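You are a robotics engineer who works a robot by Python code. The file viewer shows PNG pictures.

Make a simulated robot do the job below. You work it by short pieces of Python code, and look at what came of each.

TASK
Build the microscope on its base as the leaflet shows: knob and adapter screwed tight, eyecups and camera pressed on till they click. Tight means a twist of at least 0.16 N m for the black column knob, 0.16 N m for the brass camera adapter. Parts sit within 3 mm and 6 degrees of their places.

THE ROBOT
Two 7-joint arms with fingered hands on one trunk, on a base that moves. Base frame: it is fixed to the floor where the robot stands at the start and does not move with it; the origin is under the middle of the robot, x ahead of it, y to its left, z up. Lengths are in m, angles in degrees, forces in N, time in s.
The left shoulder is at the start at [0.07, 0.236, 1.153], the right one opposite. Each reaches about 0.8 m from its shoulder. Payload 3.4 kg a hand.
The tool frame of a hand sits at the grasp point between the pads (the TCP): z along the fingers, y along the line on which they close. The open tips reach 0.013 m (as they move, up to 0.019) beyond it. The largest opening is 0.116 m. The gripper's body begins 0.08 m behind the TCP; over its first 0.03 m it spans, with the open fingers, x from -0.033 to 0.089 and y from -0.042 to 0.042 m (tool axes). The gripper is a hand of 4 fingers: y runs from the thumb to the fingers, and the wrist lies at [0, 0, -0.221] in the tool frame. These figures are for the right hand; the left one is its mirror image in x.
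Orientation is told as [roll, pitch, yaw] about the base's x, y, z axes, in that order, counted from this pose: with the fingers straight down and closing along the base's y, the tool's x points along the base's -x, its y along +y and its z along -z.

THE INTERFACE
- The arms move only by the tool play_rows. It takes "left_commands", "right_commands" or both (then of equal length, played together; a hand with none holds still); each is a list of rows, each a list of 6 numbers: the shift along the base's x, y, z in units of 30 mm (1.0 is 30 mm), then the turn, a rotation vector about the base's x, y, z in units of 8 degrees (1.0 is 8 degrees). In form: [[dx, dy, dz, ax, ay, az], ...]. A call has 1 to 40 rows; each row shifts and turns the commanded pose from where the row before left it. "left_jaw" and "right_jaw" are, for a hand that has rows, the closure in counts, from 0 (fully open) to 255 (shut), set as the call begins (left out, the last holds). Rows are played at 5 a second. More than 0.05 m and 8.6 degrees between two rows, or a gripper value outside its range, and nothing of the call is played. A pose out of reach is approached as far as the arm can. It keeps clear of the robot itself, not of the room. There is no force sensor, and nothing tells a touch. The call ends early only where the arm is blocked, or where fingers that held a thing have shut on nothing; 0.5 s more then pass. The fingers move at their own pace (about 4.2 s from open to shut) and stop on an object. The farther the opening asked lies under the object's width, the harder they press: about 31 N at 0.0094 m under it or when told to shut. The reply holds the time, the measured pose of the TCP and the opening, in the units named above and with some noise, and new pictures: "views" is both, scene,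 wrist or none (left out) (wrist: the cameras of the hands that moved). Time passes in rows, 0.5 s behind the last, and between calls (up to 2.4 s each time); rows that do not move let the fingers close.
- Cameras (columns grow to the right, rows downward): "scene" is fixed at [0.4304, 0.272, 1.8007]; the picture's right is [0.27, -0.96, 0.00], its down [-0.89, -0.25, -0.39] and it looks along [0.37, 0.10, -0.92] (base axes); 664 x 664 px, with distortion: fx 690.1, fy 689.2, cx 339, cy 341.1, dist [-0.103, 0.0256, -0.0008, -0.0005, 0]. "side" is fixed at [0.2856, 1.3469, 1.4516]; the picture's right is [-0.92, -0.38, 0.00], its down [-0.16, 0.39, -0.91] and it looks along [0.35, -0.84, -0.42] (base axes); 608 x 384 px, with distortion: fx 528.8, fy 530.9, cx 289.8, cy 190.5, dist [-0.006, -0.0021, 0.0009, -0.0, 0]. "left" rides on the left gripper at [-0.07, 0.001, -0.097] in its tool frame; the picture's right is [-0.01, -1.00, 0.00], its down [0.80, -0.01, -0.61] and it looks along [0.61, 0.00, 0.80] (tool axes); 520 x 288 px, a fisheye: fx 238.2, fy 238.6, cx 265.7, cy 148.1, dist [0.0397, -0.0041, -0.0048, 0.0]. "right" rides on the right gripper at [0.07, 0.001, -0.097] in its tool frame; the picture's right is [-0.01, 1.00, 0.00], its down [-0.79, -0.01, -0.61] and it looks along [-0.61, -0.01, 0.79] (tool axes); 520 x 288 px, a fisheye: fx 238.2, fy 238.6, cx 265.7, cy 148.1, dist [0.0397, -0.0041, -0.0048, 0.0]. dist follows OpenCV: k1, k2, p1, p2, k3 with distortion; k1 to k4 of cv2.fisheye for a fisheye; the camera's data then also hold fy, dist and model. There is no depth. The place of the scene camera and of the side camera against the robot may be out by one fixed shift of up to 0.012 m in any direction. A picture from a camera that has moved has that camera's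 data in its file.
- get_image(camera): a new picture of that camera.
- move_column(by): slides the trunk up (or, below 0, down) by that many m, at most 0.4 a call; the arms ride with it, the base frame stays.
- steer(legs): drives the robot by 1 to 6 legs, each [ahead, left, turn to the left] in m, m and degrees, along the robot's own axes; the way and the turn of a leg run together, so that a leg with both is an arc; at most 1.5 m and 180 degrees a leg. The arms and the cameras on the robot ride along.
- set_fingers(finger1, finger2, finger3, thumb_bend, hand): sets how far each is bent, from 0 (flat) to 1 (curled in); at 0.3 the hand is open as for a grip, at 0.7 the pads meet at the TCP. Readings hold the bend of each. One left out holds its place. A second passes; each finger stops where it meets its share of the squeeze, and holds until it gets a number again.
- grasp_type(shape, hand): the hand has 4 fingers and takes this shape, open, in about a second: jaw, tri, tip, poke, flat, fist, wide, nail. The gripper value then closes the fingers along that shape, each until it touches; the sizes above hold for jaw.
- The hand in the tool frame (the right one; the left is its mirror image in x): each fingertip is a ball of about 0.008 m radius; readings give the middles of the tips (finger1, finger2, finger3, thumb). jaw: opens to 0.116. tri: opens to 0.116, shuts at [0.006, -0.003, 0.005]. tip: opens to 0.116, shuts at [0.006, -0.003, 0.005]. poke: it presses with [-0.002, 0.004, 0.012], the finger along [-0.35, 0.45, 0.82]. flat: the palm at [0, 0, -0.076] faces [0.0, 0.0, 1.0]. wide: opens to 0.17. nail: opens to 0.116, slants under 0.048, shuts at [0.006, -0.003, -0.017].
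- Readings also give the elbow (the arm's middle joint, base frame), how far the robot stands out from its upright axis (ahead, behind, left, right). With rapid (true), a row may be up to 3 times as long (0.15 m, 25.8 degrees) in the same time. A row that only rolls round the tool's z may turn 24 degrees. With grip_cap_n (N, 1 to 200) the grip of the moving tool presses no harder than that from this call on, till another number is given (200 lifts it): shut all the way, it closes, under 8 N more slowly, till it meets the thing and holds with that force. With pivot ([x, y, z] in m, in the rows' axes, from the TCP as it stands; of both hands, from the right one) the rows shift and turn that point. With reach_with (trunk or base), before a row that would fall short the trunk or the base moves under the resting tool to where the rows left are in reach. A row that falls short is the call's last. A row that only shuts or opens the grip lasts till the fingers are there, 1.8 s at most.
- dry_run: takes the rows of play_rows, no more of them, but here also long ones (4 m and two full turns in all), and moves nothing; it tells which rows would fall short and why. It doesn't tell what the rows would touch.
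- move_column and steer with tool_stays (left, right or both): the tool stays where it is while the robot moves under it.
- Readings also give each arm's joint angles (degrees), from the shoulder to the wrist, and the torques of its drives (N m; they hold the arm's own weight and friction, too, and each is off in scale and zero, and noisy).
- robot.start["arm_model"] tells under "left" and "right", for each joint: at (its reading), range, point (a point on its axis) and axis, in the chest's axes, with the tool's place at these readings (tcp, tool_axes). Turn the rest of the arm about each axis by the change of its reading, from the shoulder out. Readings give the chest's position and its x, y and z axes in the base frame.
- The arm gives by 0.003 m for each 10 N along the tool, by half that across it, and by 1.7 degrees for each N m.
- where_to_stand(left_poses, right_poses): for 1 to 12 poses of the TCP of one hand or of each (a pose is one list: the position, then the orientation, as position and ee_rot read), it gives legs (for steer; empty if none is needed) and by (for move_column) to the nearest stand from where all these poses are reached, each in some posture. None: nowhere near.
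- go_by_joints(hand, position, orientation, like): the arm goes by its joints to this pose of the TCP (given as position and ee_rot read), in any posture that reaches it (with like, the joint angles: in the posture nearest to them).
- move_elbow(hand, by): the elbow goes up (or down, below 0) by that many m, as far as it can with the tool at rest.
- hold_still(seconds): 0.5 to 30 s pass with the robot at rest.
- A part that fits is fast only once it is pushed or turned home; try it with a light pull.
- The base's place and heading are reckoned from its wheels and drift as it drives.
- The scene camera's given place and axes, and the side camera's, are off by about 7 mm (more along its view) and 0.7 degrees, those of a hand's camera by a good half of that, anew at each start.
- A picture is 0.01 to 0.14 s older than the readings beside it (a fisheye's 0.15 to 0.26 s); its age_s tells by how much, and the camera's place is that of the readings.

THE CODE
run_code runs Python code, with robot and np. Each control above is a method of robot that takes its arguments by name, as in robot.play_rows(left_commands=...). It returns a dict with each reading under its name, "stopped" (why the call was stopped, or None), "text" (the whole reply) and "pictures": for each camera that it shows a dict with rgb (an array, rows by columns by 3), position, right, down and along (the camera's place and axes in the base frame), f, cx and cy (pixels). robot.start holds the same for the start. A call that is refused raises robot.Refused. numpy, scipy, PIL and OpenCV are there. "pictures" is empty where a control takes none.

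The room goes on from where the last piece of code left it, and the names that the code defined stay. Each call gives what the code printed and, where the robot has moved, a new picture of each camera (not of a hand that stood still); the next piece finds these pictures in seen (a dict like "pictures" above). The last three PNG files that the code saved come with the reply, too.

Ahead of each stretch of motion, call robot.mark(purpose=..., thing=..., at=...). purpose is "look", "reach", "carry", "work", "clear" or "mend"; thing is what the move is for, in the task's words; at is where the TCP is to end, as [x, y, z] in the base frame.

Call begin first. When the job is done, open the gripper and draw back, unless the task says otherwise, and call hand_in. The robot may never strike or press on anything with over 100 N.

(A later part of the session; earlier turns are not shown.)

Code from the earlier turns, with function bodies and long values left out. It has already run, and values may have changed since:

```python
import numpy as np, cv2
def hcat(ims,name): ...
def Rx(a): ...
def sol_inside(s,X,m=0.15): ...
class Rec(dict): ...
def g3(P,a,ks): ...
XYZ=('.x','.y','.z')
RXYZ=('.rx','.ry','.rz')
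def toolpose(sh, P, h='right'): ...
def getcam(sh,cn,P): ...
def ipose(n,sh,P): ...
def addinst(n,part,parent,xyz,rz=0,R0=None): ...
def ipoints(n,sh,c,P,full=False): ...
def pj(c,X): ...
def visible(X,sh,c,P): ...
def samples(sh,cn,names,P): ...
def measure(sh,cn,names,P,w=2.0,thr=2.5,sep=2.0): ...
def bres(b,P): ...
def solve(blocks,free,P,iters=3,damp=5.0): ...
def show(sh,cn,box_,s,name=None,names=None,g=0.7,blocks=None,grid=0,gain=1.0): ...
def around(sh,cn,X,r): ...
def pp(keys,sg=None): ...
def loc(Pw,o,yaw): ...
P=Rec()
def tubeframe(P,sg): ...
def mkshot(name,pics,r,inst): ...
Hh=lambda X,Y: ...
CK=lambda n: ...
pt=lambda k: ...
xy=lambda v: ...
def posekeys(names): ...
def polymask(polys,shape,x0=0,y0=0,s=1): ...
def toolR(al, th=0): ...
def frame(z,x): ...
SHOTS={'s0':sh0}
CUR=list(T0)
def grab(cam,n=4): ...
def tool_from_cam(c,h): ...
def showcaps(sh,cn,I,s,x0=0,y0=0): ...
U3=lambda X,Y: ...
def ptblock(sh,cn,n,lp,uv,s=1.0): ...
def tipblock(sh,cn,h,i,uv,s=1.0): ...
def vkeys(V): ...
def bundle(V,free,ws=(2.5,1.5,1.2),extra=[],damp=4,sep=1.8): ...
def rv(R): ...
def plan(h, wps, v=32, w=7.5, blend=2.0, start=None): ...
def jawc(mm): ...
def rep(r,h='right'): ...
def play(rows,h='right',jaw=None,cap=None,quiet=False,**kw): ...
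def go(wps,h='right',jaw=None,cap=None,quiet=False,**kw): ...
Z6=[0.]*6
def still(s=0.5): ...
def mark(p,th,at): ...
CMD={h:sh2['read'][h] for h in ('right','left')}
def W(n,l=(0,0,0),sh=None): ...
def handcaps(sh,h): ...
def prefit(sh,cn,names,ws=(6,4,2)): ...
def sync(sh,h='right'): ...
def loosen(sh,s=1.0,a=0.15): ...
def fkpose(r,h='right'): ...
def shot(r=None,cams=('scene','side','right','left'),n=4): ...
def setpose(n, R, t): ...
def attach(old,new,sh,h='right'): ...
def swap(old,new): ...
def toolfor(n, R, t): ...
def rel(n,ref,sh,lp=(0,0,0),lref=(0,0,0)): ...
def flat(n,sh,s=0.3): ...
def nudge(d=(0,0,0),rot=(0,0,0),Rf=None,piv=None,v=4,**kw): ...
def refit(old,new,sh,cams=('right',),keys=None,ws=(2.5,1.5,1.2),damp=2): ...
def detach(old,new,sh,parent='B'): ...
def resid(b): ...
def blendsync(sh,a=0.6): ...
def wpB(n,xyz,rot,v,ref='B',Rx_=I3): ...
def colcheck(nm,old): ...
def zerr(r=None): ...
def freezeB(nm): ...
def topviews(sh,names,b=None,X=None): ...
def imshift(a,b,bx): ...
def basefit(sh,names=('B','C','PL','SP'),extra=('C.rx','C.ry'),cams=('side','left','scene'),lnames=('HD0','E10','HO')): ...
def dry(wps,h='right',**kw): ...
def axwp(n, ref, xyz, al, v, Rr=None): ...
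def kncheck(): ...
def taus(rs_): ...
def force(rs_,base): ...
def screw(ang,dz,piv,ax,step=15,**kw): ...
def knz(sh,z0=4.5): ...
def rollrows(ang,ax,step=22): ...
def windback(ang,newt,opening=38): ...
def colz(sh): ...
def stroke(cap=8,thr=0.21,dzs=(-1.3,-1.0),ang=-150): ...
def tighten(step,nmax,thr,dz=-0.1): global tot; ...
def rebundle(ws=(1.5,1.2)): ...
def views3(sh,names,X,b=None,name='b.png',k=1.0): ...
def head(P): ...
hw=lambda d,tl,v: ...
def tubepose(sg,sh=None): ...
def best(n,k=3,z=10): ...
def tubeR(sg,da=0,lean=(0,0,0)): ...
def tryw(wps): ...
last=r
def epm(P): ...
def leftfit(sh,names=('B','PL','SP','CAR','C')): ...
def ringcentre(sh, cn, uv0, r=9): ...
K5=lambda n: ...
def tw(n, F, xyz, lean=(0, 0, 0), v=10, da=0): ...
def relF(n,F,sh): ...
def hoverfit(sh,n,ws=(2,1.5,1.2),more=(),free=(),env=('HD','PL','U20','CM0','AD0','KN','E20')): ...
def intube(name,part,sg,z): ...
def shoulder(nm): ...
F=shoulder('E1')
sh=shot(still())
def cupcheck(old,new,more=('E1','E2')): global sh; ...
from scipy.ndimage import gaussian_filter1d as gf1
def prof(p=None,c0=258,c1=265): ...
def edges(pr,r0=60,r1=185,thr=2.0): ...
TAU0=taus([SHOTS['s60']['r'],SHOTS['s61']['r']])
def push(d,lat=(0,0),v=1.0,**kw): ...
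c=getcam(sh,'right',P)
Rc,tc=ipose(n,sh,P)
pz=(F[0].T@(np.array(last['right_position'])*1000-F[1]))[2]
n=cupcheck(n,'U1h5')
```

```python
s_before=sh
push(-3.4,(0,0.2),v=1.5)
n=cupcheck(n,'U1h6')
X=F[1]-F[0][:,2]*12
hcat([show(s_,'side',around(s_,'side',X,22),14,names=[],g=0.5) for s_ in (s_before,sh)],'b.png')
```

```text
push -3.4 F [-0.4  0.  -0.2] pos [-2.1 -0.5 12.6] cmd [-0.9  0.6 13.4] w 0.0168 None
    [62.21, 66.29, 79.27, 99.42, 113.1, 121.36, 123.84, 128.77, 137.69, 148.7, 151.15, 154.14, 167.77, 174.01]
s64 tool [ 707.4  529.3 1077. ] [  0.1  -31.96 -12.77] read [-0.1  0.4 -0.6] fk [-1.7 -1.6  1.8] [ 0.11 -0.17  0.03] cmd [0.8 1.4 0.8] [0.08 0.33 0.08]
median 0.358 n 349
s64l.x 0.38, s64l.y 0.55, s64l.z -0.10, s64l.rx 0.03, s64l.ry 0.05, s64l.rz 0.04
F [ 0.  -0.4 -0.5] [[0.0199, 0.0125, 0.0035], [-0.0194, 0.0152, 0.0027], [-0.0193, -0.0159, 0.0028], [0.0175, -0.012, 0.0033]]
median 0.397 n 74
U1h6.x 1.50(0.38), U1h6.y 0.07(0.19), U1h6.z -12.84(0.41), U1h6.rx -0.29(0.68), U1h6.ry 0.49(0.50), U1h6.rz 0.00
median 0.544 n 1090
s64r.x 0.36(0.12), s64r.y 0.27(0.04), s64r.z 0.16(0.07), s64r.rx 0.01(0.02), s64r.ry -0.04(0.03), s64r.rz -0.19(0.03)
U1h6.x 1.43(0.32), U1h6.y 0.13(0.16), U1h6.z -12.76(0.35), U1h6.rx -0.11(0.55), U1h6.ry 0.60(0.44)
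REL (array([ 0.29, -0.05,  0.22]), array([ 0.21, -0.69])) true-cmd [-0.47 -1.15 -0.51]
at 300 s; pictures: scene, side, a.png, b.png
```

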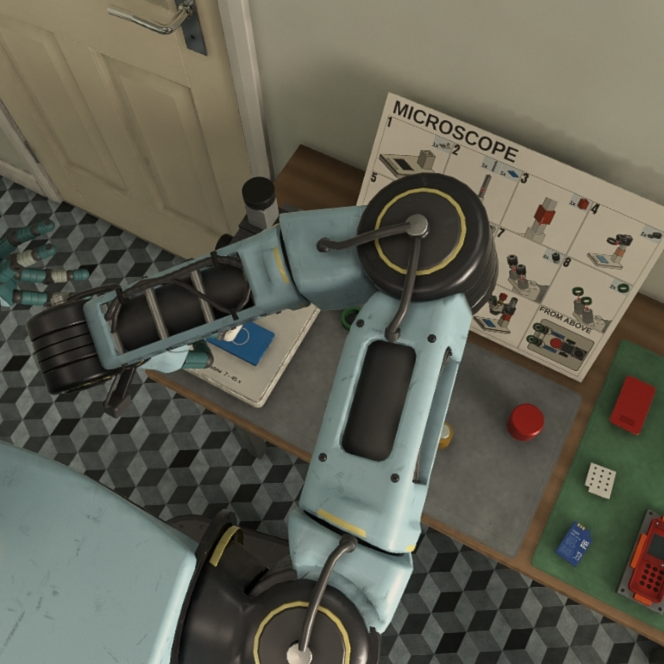

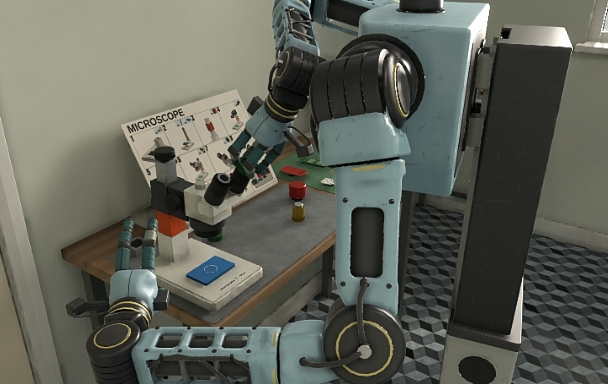

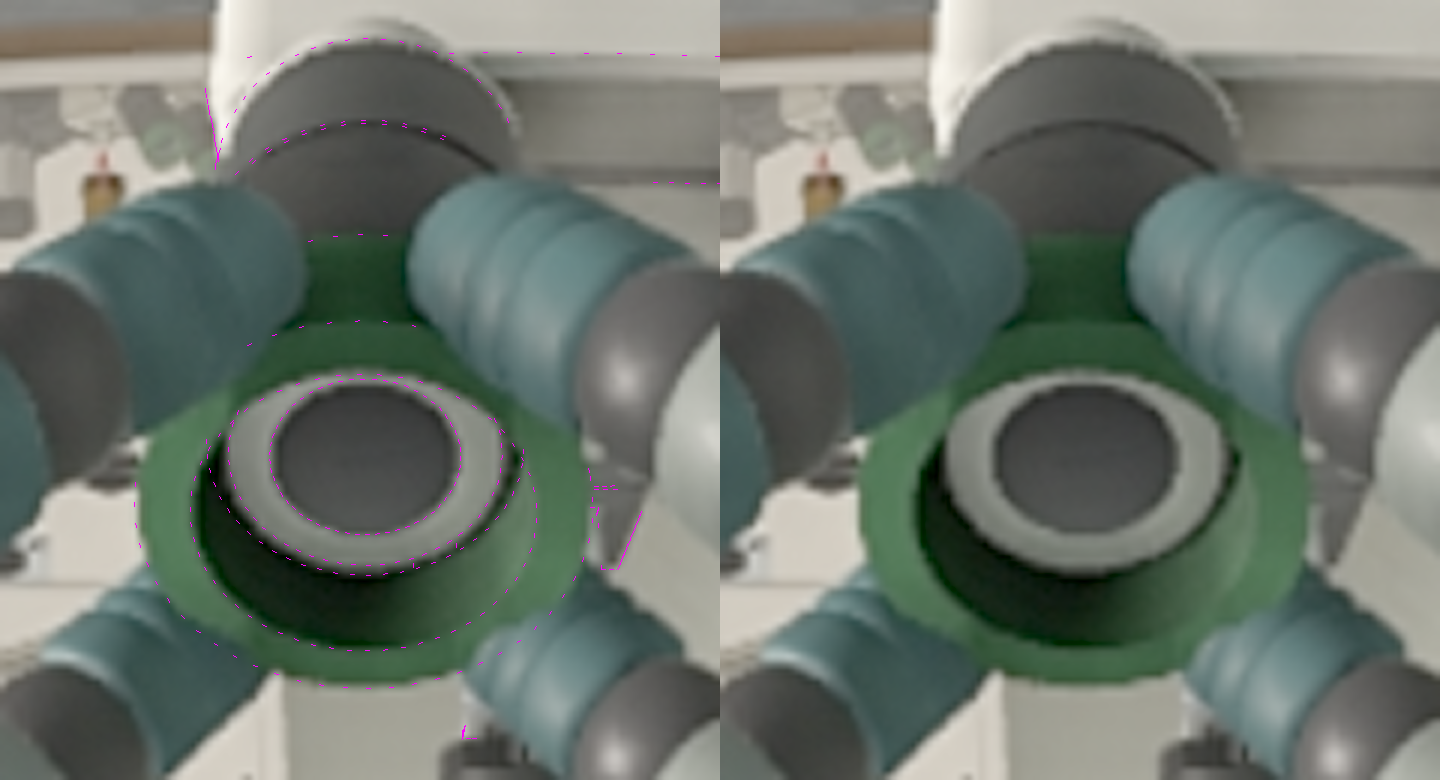

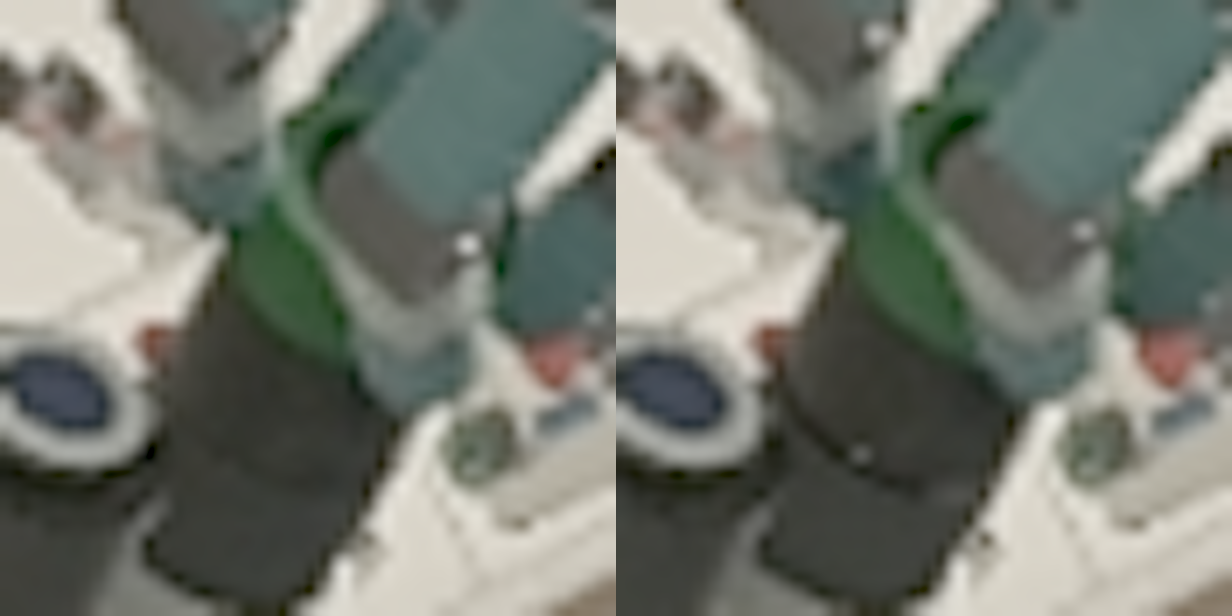

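```python
push(2.8,v=1.5)
addinst('U1','cup','E1',(0,0,P['ep.h1'])); swap(n,'U1')
R,t=CMD['right']; a=F[0][:,2]; e=W('U20',(0,0,14))
wps=[(t+a*10,R,10),(t+a*34,R,18),(np.array([702,470,1102]),toolR(166,19),30),(np.array([750,385,1045]),toolR(167,4),34),(np.array([865,382,900]),toolR(167,0),34),(e+[0,0,30],toolR(167,0),18)]
dry(wps)
mark('clear','first eyecup',t+a*34)
play([Z6],jaw=jawc(33)); 
if last['right_width']>0.027:
    go(wps[:2],quiet=True); mark('reach','second eyecup',e); go(wps[2:])
    sh=shot(still()); leftfit(sh)
    b,s=bundle([(sh,c,['HD','E1','E2','U1']) for c in ('left','side','scene')],K5('U1')+['HD.rz'],ws=(2,1.5,1.2),damp=1.0); pp(K5('U1')+['HD.rz'],s)
    b,s=bundle([(sh,'right',['AD0','CM0','U20','B','PL','SP','HO'])],CK(sh['name']+'r')+posekeys(['U20']),ws=(4,2,1.2),damp=1); pp(CK(sh['name']+'r')+posekeys(['U20']),s)
    show(sh,'right',(0,0,520,288),2.5,'a.png',g=0.6); views3(sh,['HD','E1','E2','U1'],F[1]-F[0][:,2]*6)
```

```text
push 2.8 F [-1.2 -0.3  2.5] pos [-2.3  0.3 10.9] cmd [-0.9  0.6 10.6] w 0.0168 None
    [63.12, 66.99, 81.14, 97.28, 99.89, 113.34, 121.9, 123.95, 137.61, 143.45, 148.7, 151.34, 154.31, 167.79, 174.04]
19 rows ok
t 302.4 stop None pos [ 707.6  529.7 1074.5] err [-2.  -0.6 -0.9] [-0.   -0.39 -0.15] w 0.0341 q [105.2, 8.7, -104.5, 129.1, 70.4, -92.9, 43.7] tau [9.29, -0.16, 5.72, -1.4, -0.23, -0.37, 0.05]
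t 307.7 stop None pos [880.6 382.9 844.3] err [-0.1 -1.4 -1.7] [-0.19 -0.37  0.2 ] w 0.0334 q [74.5, 26.4, -108.6, 71.3, 83.5, -61.4, -28.4] tau [12.84, -1.17, 5.53, -0.63, -0.02, -0.06, 0.09]
s65 tool [880.2 382.1 845.4] [ -0.04  -0.54 -12.79] read [ 0.5  0.8 -1.2] fk [-3.3 -0.8 -0.9] [ 0.11 -0.05  0.06] cmd [0.5 2.2 0.6] [ 0.16  0.52 -0.21]
median 0.378 n 353
s65l.x 0.40, s65l.y 0.37, s65l.z -0.04, s65l.rx 0.04, s65l.ry 0.05, s65l.rz 0.03
median 0.64 n 649
U1.x 0.41(0.22), U1.y 0.21(0.24), U1.z 46.62(0.28), U1.rx 0.57(0.66), U1.ry 0.24(0.78), HD.rz 0.26(0.07)
median 0.277 n 221
s65r.x -0.08(0.18), s65r.y 0.02(0.21), s65r.z -0.17(0.23), s65r.rx -0.06(0.07), s65r.ry -0.03(0.08), s65r.rz 0.04(0.08), U20.x 881.39(0.20), U20.y 384.48(0.23)
at 308 s; pictures: scene, right, side, a.png, b.png
```

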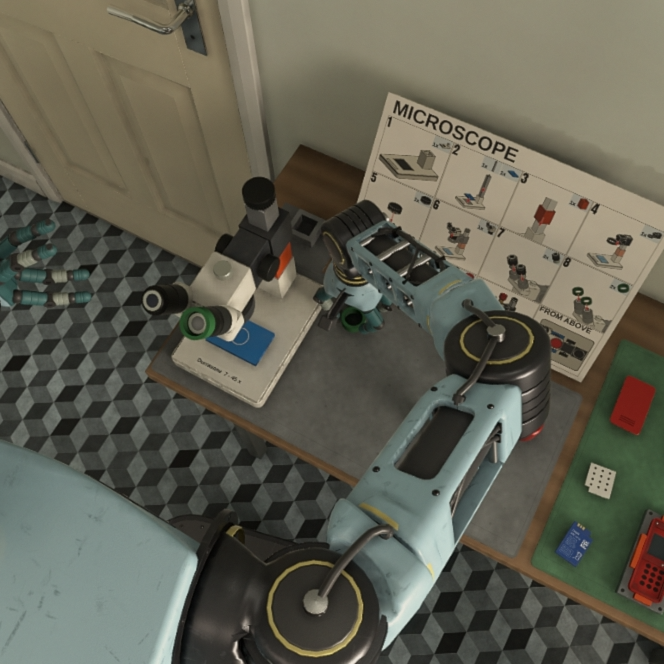

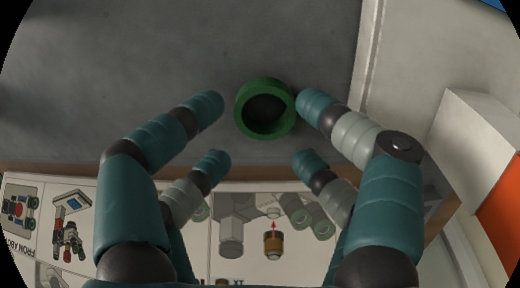

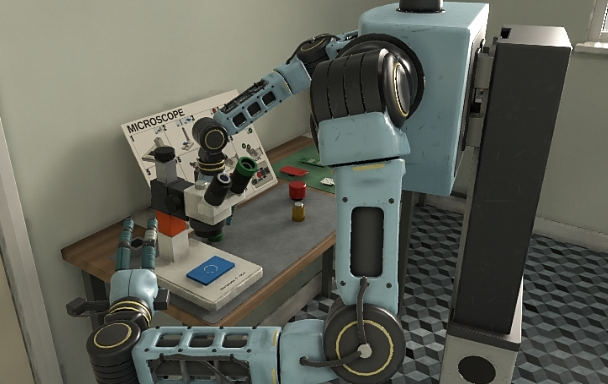

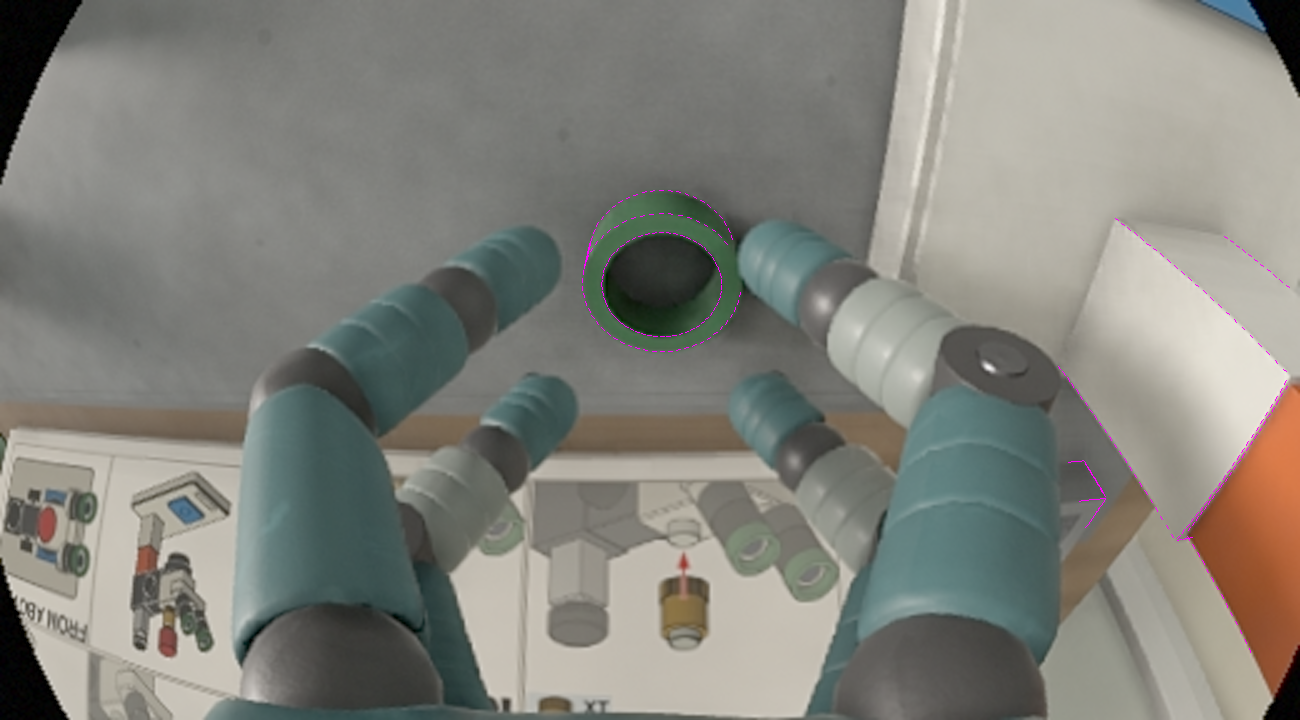

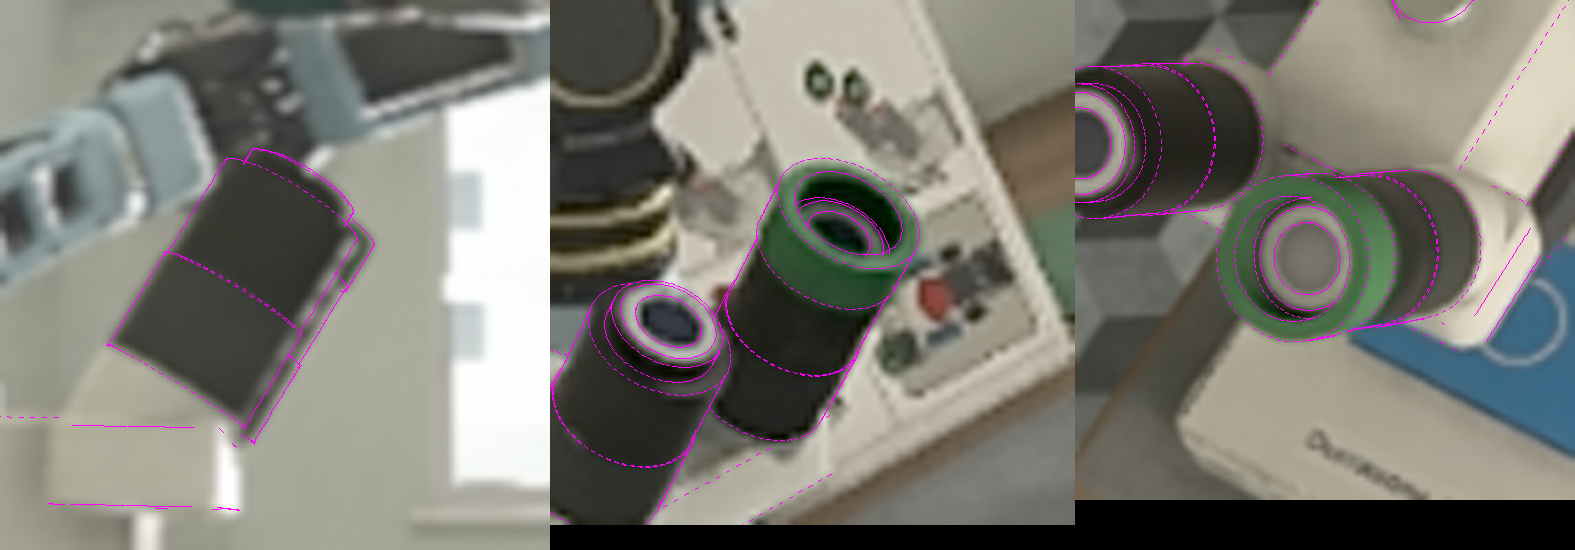

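```python
for k in ('.x','.y','.rx','.ry'): P['U1'+k]=0
P['U1.z']=47.0
blendsync(sh,0.5); e=W('U20',(0,0,14.0))
go([(e+[0,0,16],toolR(167,0),8),(e,toolR(167,0),6)])
sh=shot(last); prefit(sh,'right',['B','PL','U20','SP'],ws=(3,2,1.5)); d_=toolpose(sh,P)[1]-e; print(d_)
if np.linalg.norm(d_[:2])>1.8 or abs(d_[2])>1.3:
    blendsync(sh,0.8); go([(e,toolR(167,0),3)])
play([Z6],jaw=255,cap=14)
sh=shot(still()); print(last['right_fingertips'],last['right_width'])
attach('U20','U2h',sh); swap('U20','U2h'); sh['inst']=list(CUR); n='U2h'; pp(CK(n))
b,s=bundle([(sh,c,[n]) for c in ('right',)],K5(n),ws=(4,2.5,1.5,1.2),damp=2); pp(CK(n),s)
show(sh,'right',(130,40,400,230),4,'a.png',g=0.6)
```

```text
t 309.8 stop None pos [879.6 385.  816. ] err [-1.8  0.5  0. ] [-0.39  0.09  0.3 ] w 0.0335 q [70.5, 22.8, -108.3, 64.2, 83.4, -59.4, -31.1] tau [11.87, -1.01, 4.95, -0.83, 0.12, -0.09, 0.02]
s66 tool [880.3 384.6 816.3] [ -0.34  -0.1  -12.81] read [-0.7  0.4 -0.3] fk [-1.9 -1.5 -1. ] [ 0.16 -0.08 -0.  ] cmd [ 1.1 -0.1 -0.3] [ 0.35  0.02 -0.19]
median 0.268 n 158
s66r.x 0.91, s66r.y -0.76, s66r.z 1.27, s66r.rx 0.02, s66r.ry 0.01, s66r.rz 0.01
[-0.2131 -0.6288  1.5929]
t 310.5 stop None pos [879.8 384.6 815.8] err [-1.6  0.1 -0.2] [ 0.19 -0.05 -0.2 ] w 0.034 q [70.3, 23.0, -108.0, 64.0, 83.8, -59.2, -31.3] tau [11.45, -0.86, 4.87, -0.85, 0.09, -0.07, 0.11]
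t 312.1 stop None pos [881.4 384.5 814.3] err [ 0.   0.  -1.7] [ 0.31  0.03 -0.3 ] w 0.0184 q [70.2, 22.9, -107.9, 63.7, 83.8, -59.0, -31.5] tau [11.38, -0.23, 4.41, -0.62, 0.21, -0.25, 0.1]
s67 tool [881.8 384.3 815.6] [  0.27   0.12 -13.31] read [-0.5 -0.1 -1.1] fk [-1.7 -1.3  0.5] [ 0.12 -0.07 -0.01] cmd [-0.4  0.1  0.4] [-0.29 -0.06  0.31]
[[0.0182, 0.0137, 0.0043], [-0.0184, 0.0142, 0.0038], [-0.0188, -0.0155, 0.0027], [0.0187, -0.0145, 0.0034]] 0.0185
U2h.x -0.37, U2h.y 0.13, U2h.z -13.63, U2h.rx 0.00, U2h.ry 0.00, U2h.rz -0.00
median 0.374 n 89
U2h.x 0.04(0.30), U2h.y -1.11(0.19), U2h.z -12.79(0.34), U2h.rx -0.65(0.65), U2h.ry 0.39(0.47), U2h.rz -0.00
at 313 s; pictures: scene, right, side, a.png
```

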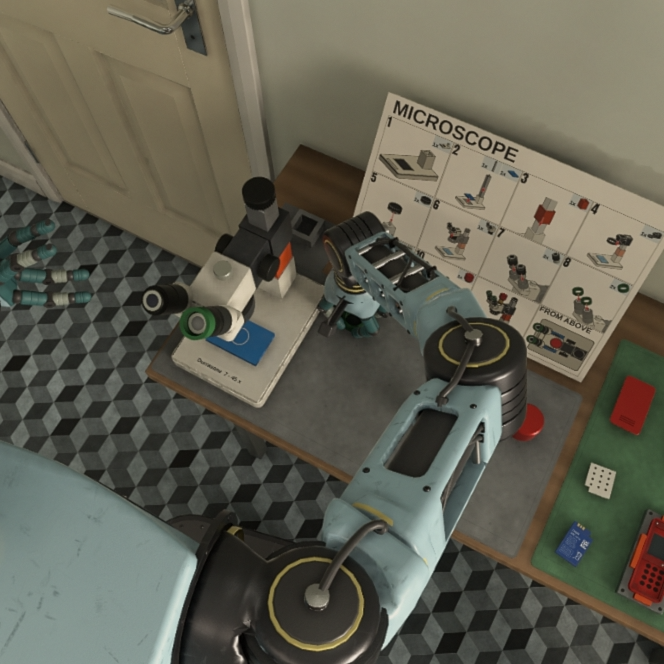

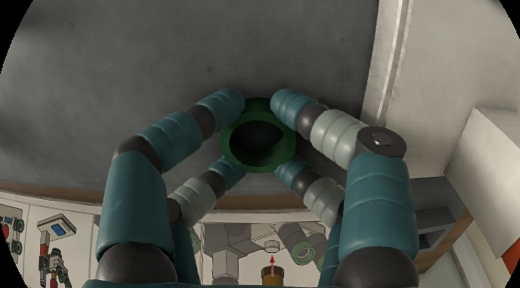

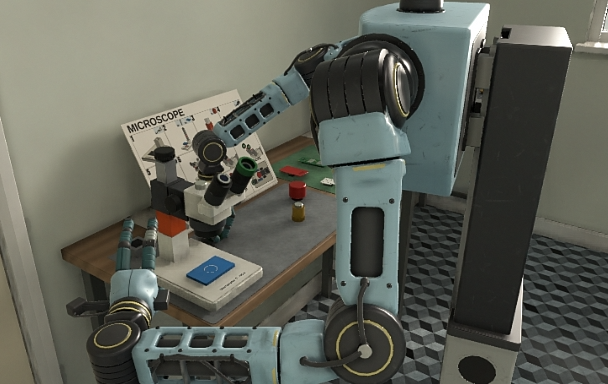

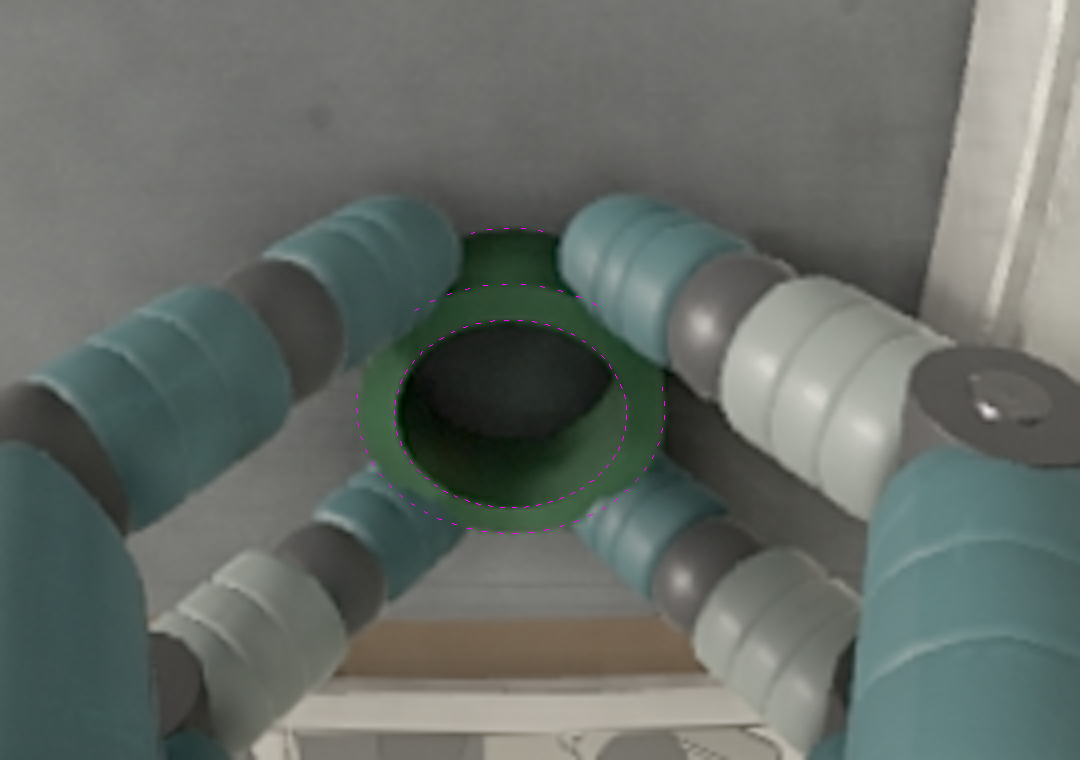

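```python
R,t=CMD['right']; F=shoulder('E2')
wps=[(t+[0,0,14],R,10),(t+[-10,-2,60],R,24),(np.array([752,385,1055]),toolR(167,3),34),tw(n,F,(16,-135,38),(0,14,0),32),tw(n,F,(8,-64,40),(0,7,0),28),tw(n,F,(1,-8,30),(0,3,0),18),tw(n,F,(0.3,0,13),(0,3,0),8)]
dry(wps); mark('carry','second eyecup',tw(n,F,(0,0,0))[0])
go(wps)
sh=shot(still()); TAU0=taus([last]); leftfit(sh)
refit(n,'U2h2',sh,cams=('right',),keys=XYZ+RXYZ[:2],ws=(3,2,1.2)); n='U2h2'
b=hoverfit(sh,n,more=['E1','E2','U1']); print(relF(n,F,sh),last['right_fingertips'])
show(sh,'right',(130,30,350,200),5,'a.png',g=0.6); views3(sh,['HD',n,'E1','E2','U1'],F[1]+F[0][:,2]*6)
```

```text
24 rows ok
t 318.0 stop None pos [ 718.1  596.3 1086.4] err [ 0.5  1.9 -2.3] [ 0.47 -0.12 -0.23] w 0.0175 q [106.3, -0.9, -100.9, 114.3, 77.5, -89.4, 38.2] tau [9.81, 1.38, 6.4, -1.78, -0.26, -0.32, 0.06]
s68 tool [ 717.9  595.9 1086.7] [  0.99 -27.89 -12.99] read [ 0.2  0.3 -0.3] fk [-2.1 -1.2  0.5] [ 0.15 -0.09  0.04] cmd [-0.3 -1.5  2. ] [-0.38  0.1   0.26]
median 0.366 n 356
s68l.x 0.40, s68l.y 0.51, s68l.z -0.14, s68l.rx 0.04, s68l.ry 0.05, s68l.rz 0.05
median 0.407 n 93
U2h2.x -0.22(0.30), U2h2.y -0.76(0.16), U2h2.z -13.10(0.33), U2h2.rx 0.20(0.60), U2h2.ry 1.14(0.45), U2h2.rz -0.00
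median 0.604 n 1096
s68r.x -0.38(0.11), s68r.y -0.07(0.08), s68r.z 1.46(0.09), s68r.rx 0.11(0.02), s68r.ry 0.05(0.03), s68r.rz 0.01(0.04)
U2h2.x 0.07(0.25), U2h2.y -0.87(0.12), U2h2.z -13.43(0.25), U2h2.rx -0.00(0.50), U2h2.ry 0.89(0.40)
(array([-0.39,  1.65, 12.13]), array([0.84, 3.7 ])) [[0.0182, 0.0137, 0.0043], [-0.0194, 0.0126, 0.0037], [-0.0186, -0.016, 0.0044], [0.0193, -0.0148, 0.0044]]
at 319 s; pictures: scene, right, side, a.png, b.png
```

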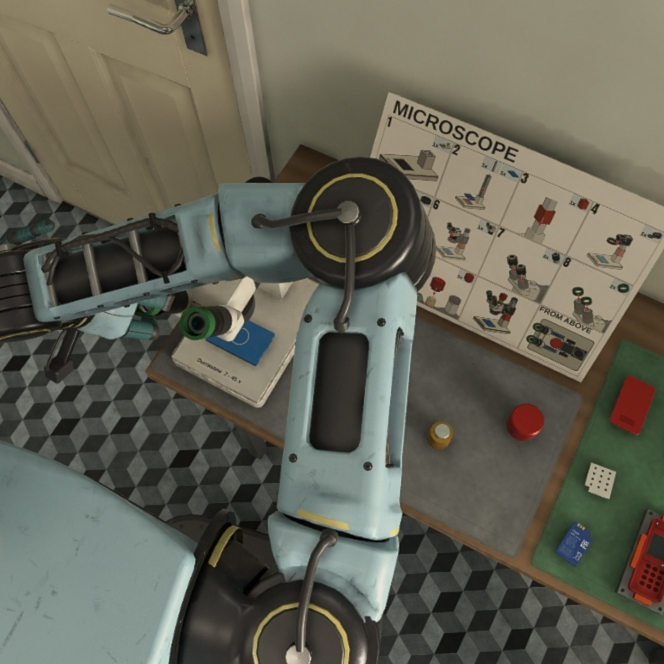

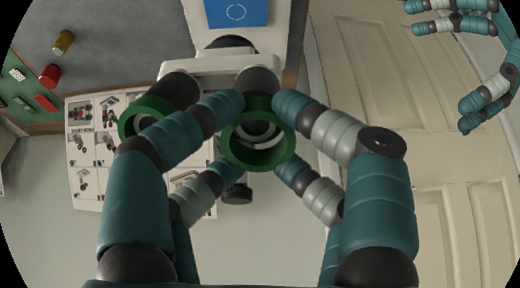

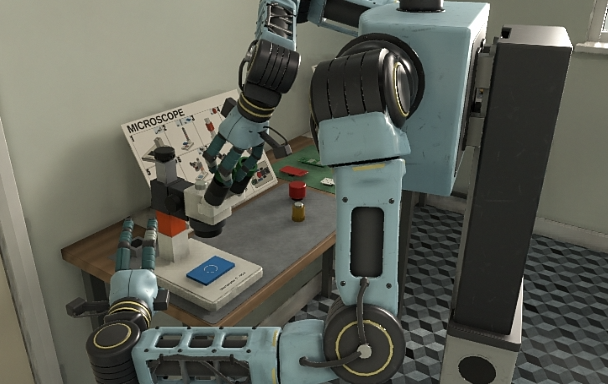

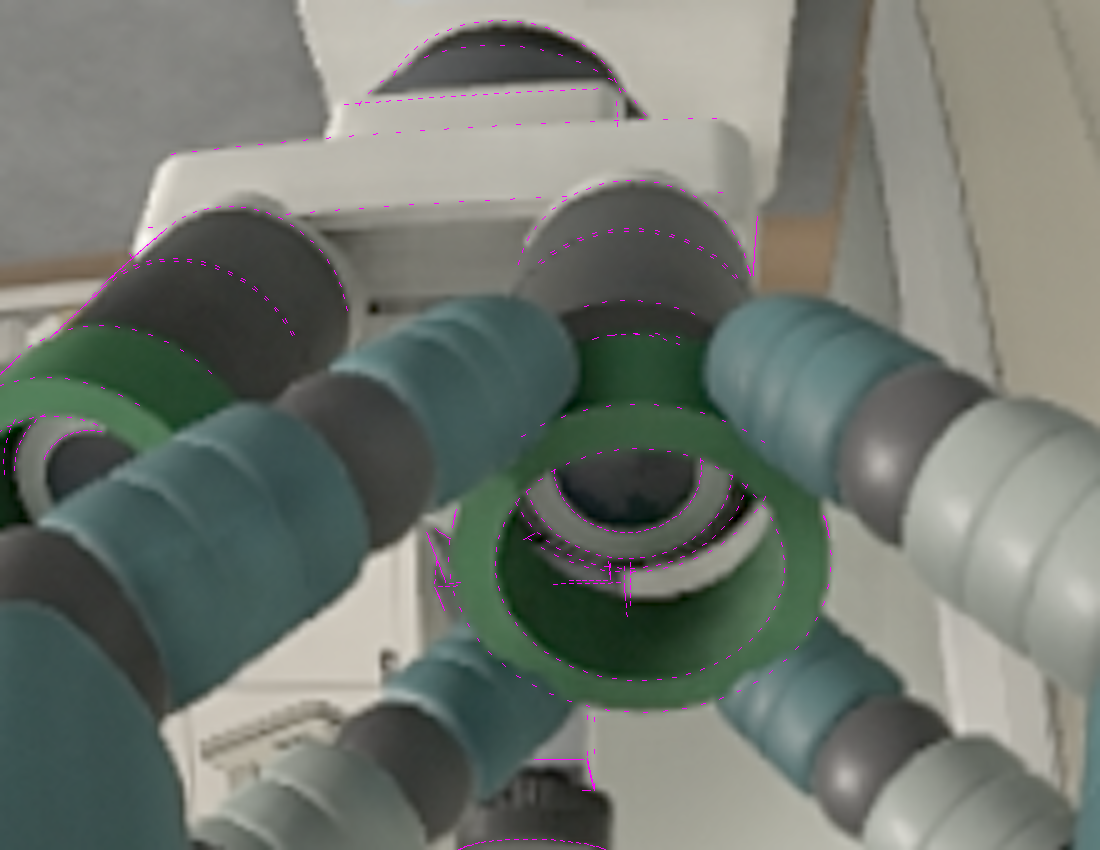

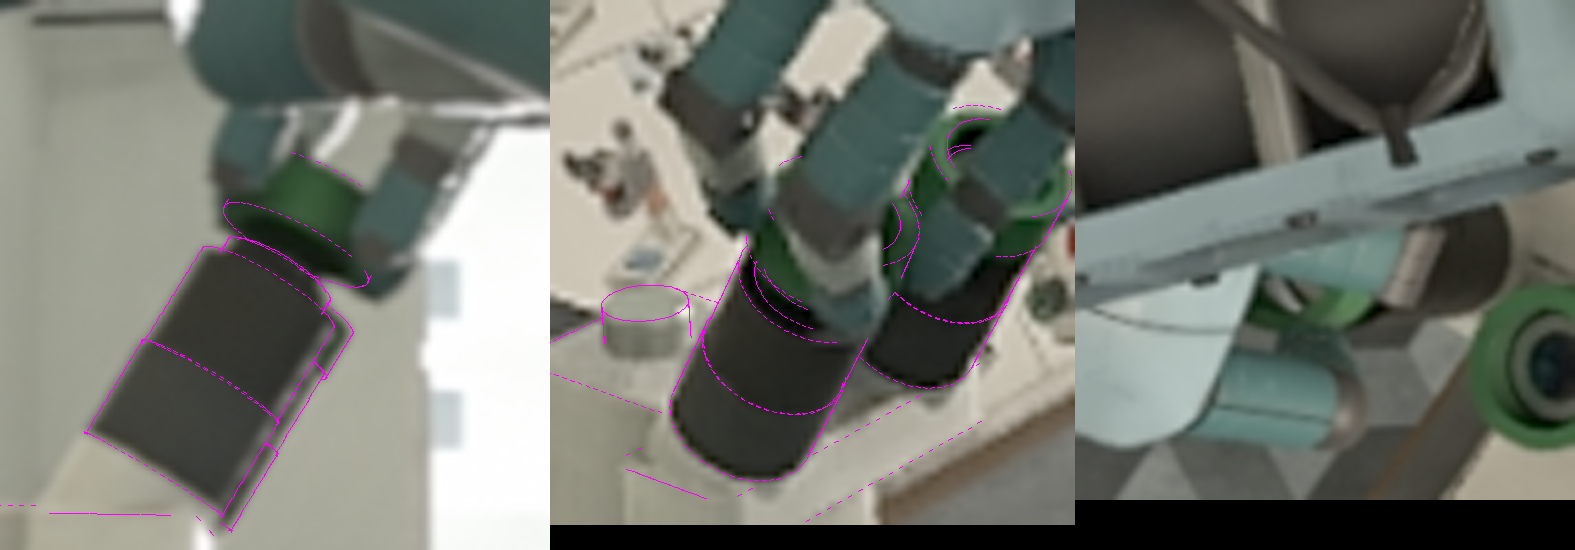

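```python
blendsync(sh,0.7)
wps=[tw(n,F,(0.4,0,8.5),(0,3,0),2.5),tw(n,F,(0.4,0,5.2),(0,3,0),1.5),tw(n,F,(0,0,3.6),(0,1.5,0),1.2),tw(n,F,(0.2,0,1.5),(0,0,0),1.2)]
go(wps,blend=1.0)
MORE=('E1','E2','U1')
n=cupcheck(n,'U2h3',MORE)
def prof(p=None,c0=255,c1=262):
    p=p or grab('right',6); return p['rgbf'][:,c0:c1].mean(1)
print(edges(prof(sh['pics']['right'])))
```

```text
t 320.8 stop None pos [ 721.9  594.3 1078.1] err [-0.3  1.1 -0.8] [-0.    0.02 -0.02] w 0.0175 q [106.5, -3.1, -103.4, 114.2, 74.7, -90.3, 40.3] tau [9.07, 1.12, 6.11, -1.65, -0.33, -0.24, 0.04]
s69 tool [ 721.8  594.1 1078.4] [ -0.   -31.47 -12.48] read [ 0.2  0.2 -0.4] fk [-1.8 -1.4  0.1] [ 0.12 -0.18  0.04] cmd [ 0.4 -1.   0.5] [ 0.   -0.05  0.01]
median 0.381 n 360
s69l.x 0.36, s69l.y 0.48, s69l.z -0.15, s69l.rx 0.05, s69l.ry 0.05, s69l.rz 0.05
F [0.6 0.3 0. ] [[0.0182, 0.0137, 0.0043], [-0.0192, 0.0138, 0.0046], [-0.0186, -0.016, 0.0044], [0.0193, -0.0148, 0.0044]]
median 0.303 n 82
U2h3.x -0.12(0.30), U2h3.y -0.59(0.17), U2h3.z -13.03(0.33), U2h3.rx 0.32(0.64), U2h3.ry 1.11(0.47), U2h3.rz -0.00
median 0.56 n 1055
s69r.x -0.49(0.10), s69r.y -0.67(0.06), s69r.z 0.88(0.07), s69r.rx 0.07(0.02), s69r.ry 0.03(0.03), s69r.rz -0.00(0.04)
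U2h3.x 0.26(0.25), U2h3.y -0.77(0.12), U2h3.z -13.48(0.25), U2h3.rx -0.13(0.51), U2h3.ry 0.76(0.43)
REL (array([-0.26,  0.25,  2.29]), array([-0.06, -0.05])) true-cmd [-0.6   0.1   0.84]
[61.11, 65.58, 78.25, 96.17, 110.34, 119.64, 133.19, 141.97, 144.76, 150.06, 160.02, 165.45, 172.02]
at 321 s; pictures: scene, right, side, a.png, b.png
```

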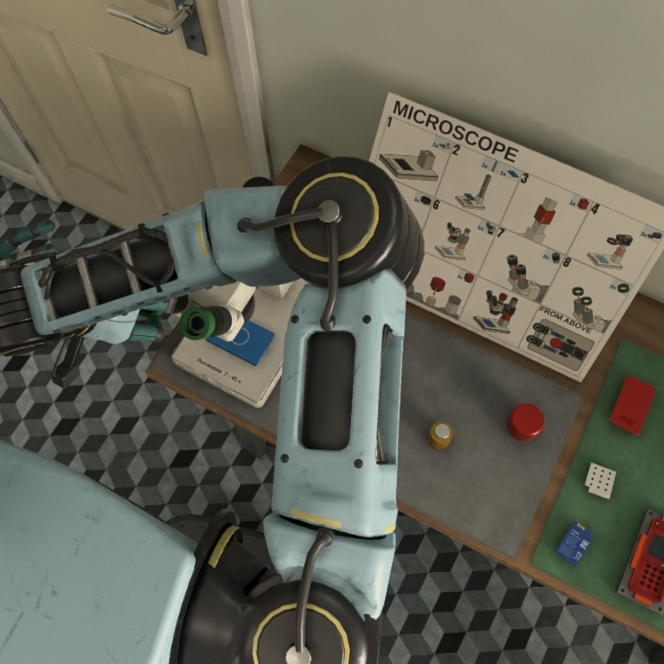

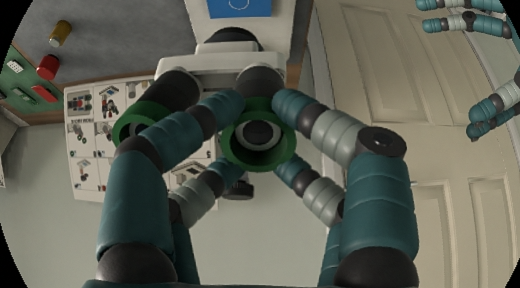

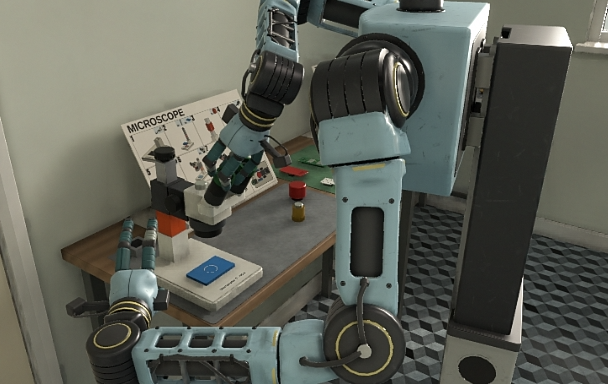

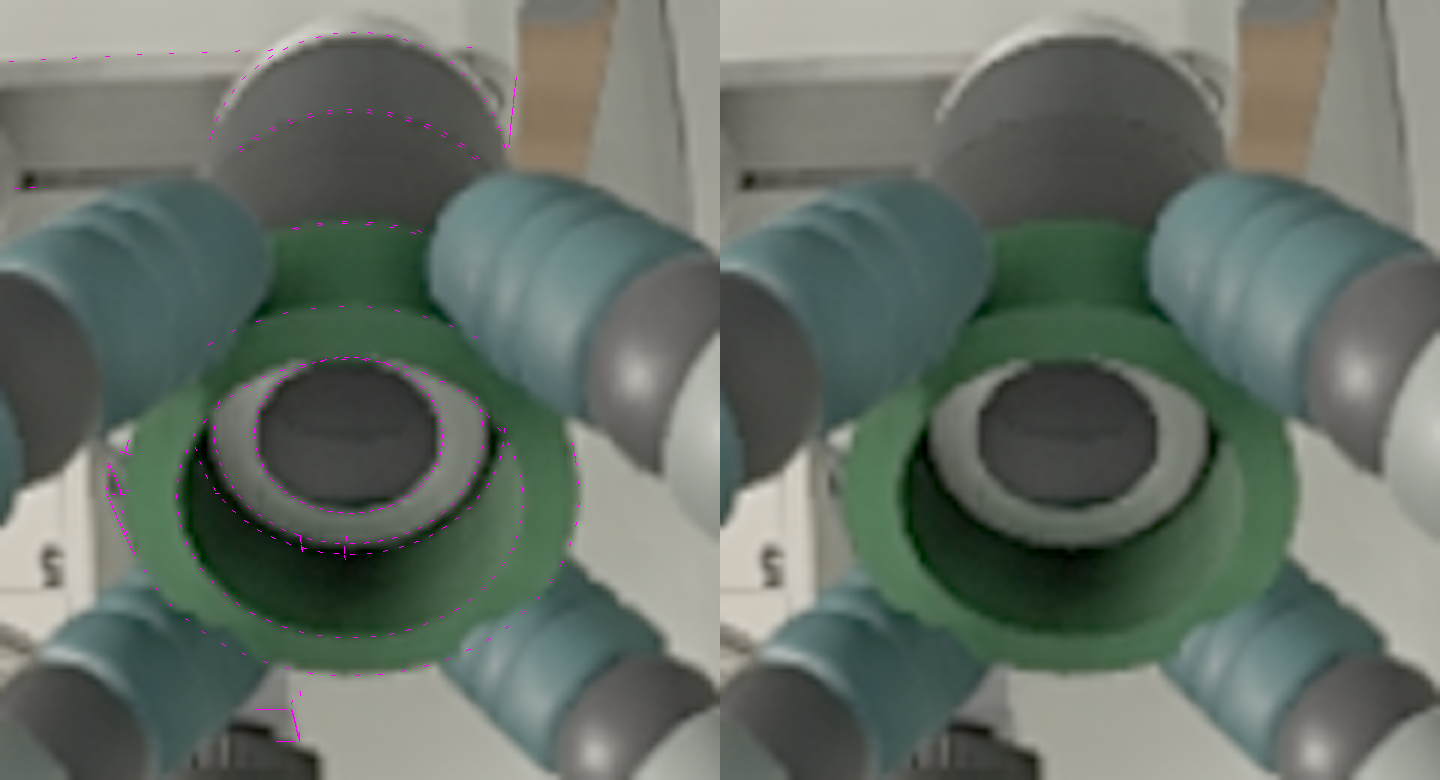

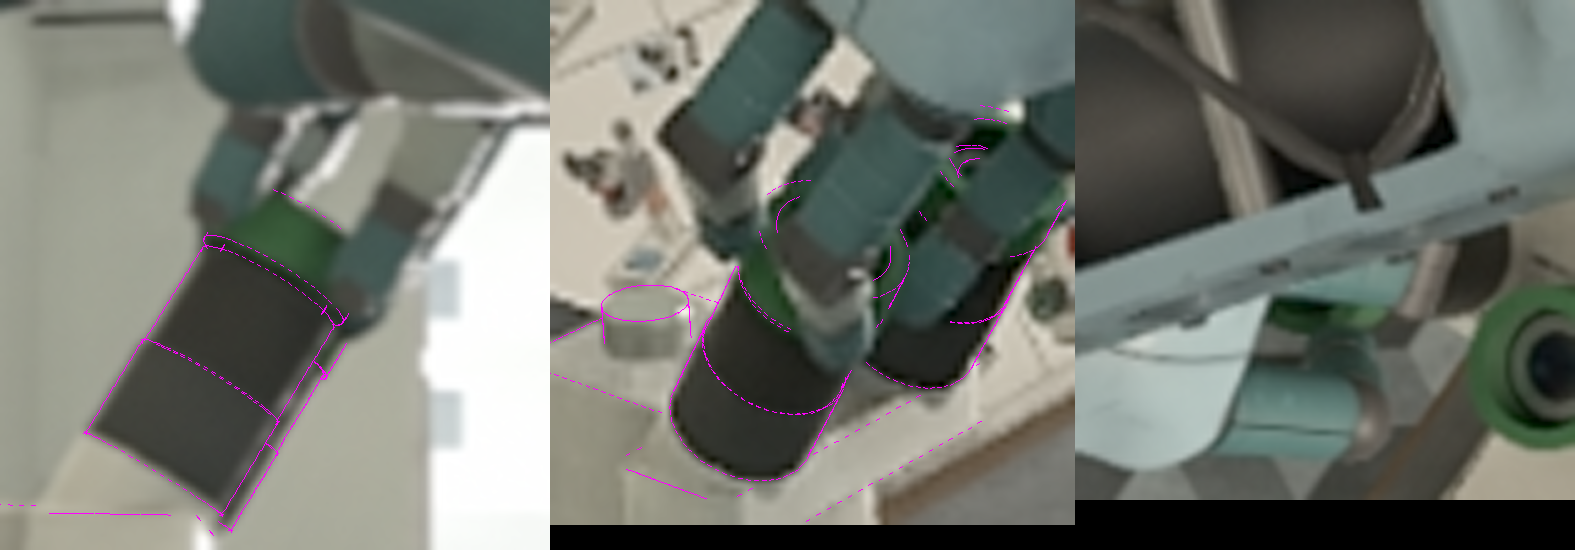

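```python
TAU0=taus([SHOTS['s68']['r'],SHOTS['s69']['r']])
mark('work','second eyecup',tw(n,F,(0,0,0))[0])
push(7,(0.6,0),v=1.3,cap=22,jaw=255); print(last['right_fingertips'])
if last['right_width']>0.014:
    push(4.8,(0.6,0),v=1.3); print(last['right_fingertips'])
    s_before=shot(last)
    push(-11.6,(-1.0,0),v=2.2)
n=cupcheck(n,'U2h4',MORE)
X=F[1]-F[0][:,2]*12
hcat([show(s_,'side',around(s_,'side',X,22),9,names=[],g=0.5) for s_ in (s_before,sh)]+[show(s_,'left',around(s_,'left',X,33),6,names=[],g=0.5).rotate(90) for s_ in (s_before,sh)],'b.png')
```

```text
push 7 F [ 1.9  0.3 10. ] pos [-1.3  1.3 11.1] cmd [0.3 0.8 7.9] w 0.0176 None
    [62.14, 66.53, 79.77, 96.83, 111.16, 119.55, 122.11, 125.19, 147.34, 152.95, 166.46, 172.8]
[[0.0182, 0.0137, 0.0043], [-0.0193, 0.0128, 0.0042], [-0.0191, -0.0149, 0.0036], [0.0187, -0.0142, 0.0031]]
push 4.8 F [ 2.7  1.1 18.2] pos [-2.4  1.8 10.5] cmd [0.9 0.8 3.1] w 0.0182 None
    [62.28, 66.77, 80.05, 97.21, 111.83, 120.05, 122.49, 124.98, 147.82, 153.78, 167.15, 173.59]
[[0.0182, 0.0137, 0.0043], [-0.0193, 0.0128, 0.0042], [-0.0185, -0.0148, 0.0033], [0.0187, -0.0142, 0.0031]]
s70 tool [ 723.5  593.8 1074.5] [  0.26 -31.69 -12.58] read [-0.6  0.2 -0.5] fk [-2.3 -0.5  0.8] [ 0.16 -0.07  0.02] cmd [ 5.6 -2.2 -5.1] [-0.17  0.21 -0.03]
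push -11.6 F [ 2.1 -0.2 -2.6] pos [-0.9 -1.  12.5] cmd [-0.1  0.8 14.7] w 0.0177 None
    [61.8, 65.97, 79.11, 96.04, 110.09, 118.84, 121.19, 124.11, 146.75, 152.52, 160.75, 165.93, 172.29]
s71 tool [ 721.5  591.8 1076.9] [ -0.04 -31.67 -12.4 ] read [ 0.9 -0.5 -0.3] fk [-1.7 -0.6  1.1] [ 0.19 -0.07 -0.08] cmd [1.  1.3 1.9] [ 0.07  0.14 -0.06]
median 0.368 n 352
s71l.x 0.57, s71l.y 0.51, s71l.z -0.09, s71l.rx 0.03, s71l.ry 0.07, s71l.rz 0.06
F [ 2.2 -0.4 -1.5] [[0.0182, 0.0137, 0.0043], [-0.0193, 0.0128, 0.0042], [-0.0193, -0.0153, 0.0041], [0.0201, -0.0135, 0.0031]]
median 0.352 n 77
U2h4.x -0.33(0.32), U2h4.y -0.52(0.17), U2h4.z -12.66(0.35), U2h4.rx 0.29(0.70), U2h4.ry 0.18(0.50), U2h4.rz -0.00
median 0.605 n 1029
s71r.x 0.78(0.12), s71r.y 0.79(0.08), s71r.z 0.54(0.09), s71r.rx 0.13(0.02), s71r.ry 0.16(0.03), s71r.rz -0.14(0.04)
U2h4.x -0.14(0.23), U2h4.y -0.60(0.13), U2h4.z -12.89(0.24), U2h4.rx 0.11(0.52), U2h4.ry 0.12(0.40)
REL (array([-0.66, -0.28,  0.72]), array([ 0.28, -0.68])) true-cmd [-0.78 -0.49 -1.12]
at 327 s; pictures: scene, side, a.png, b.png
```

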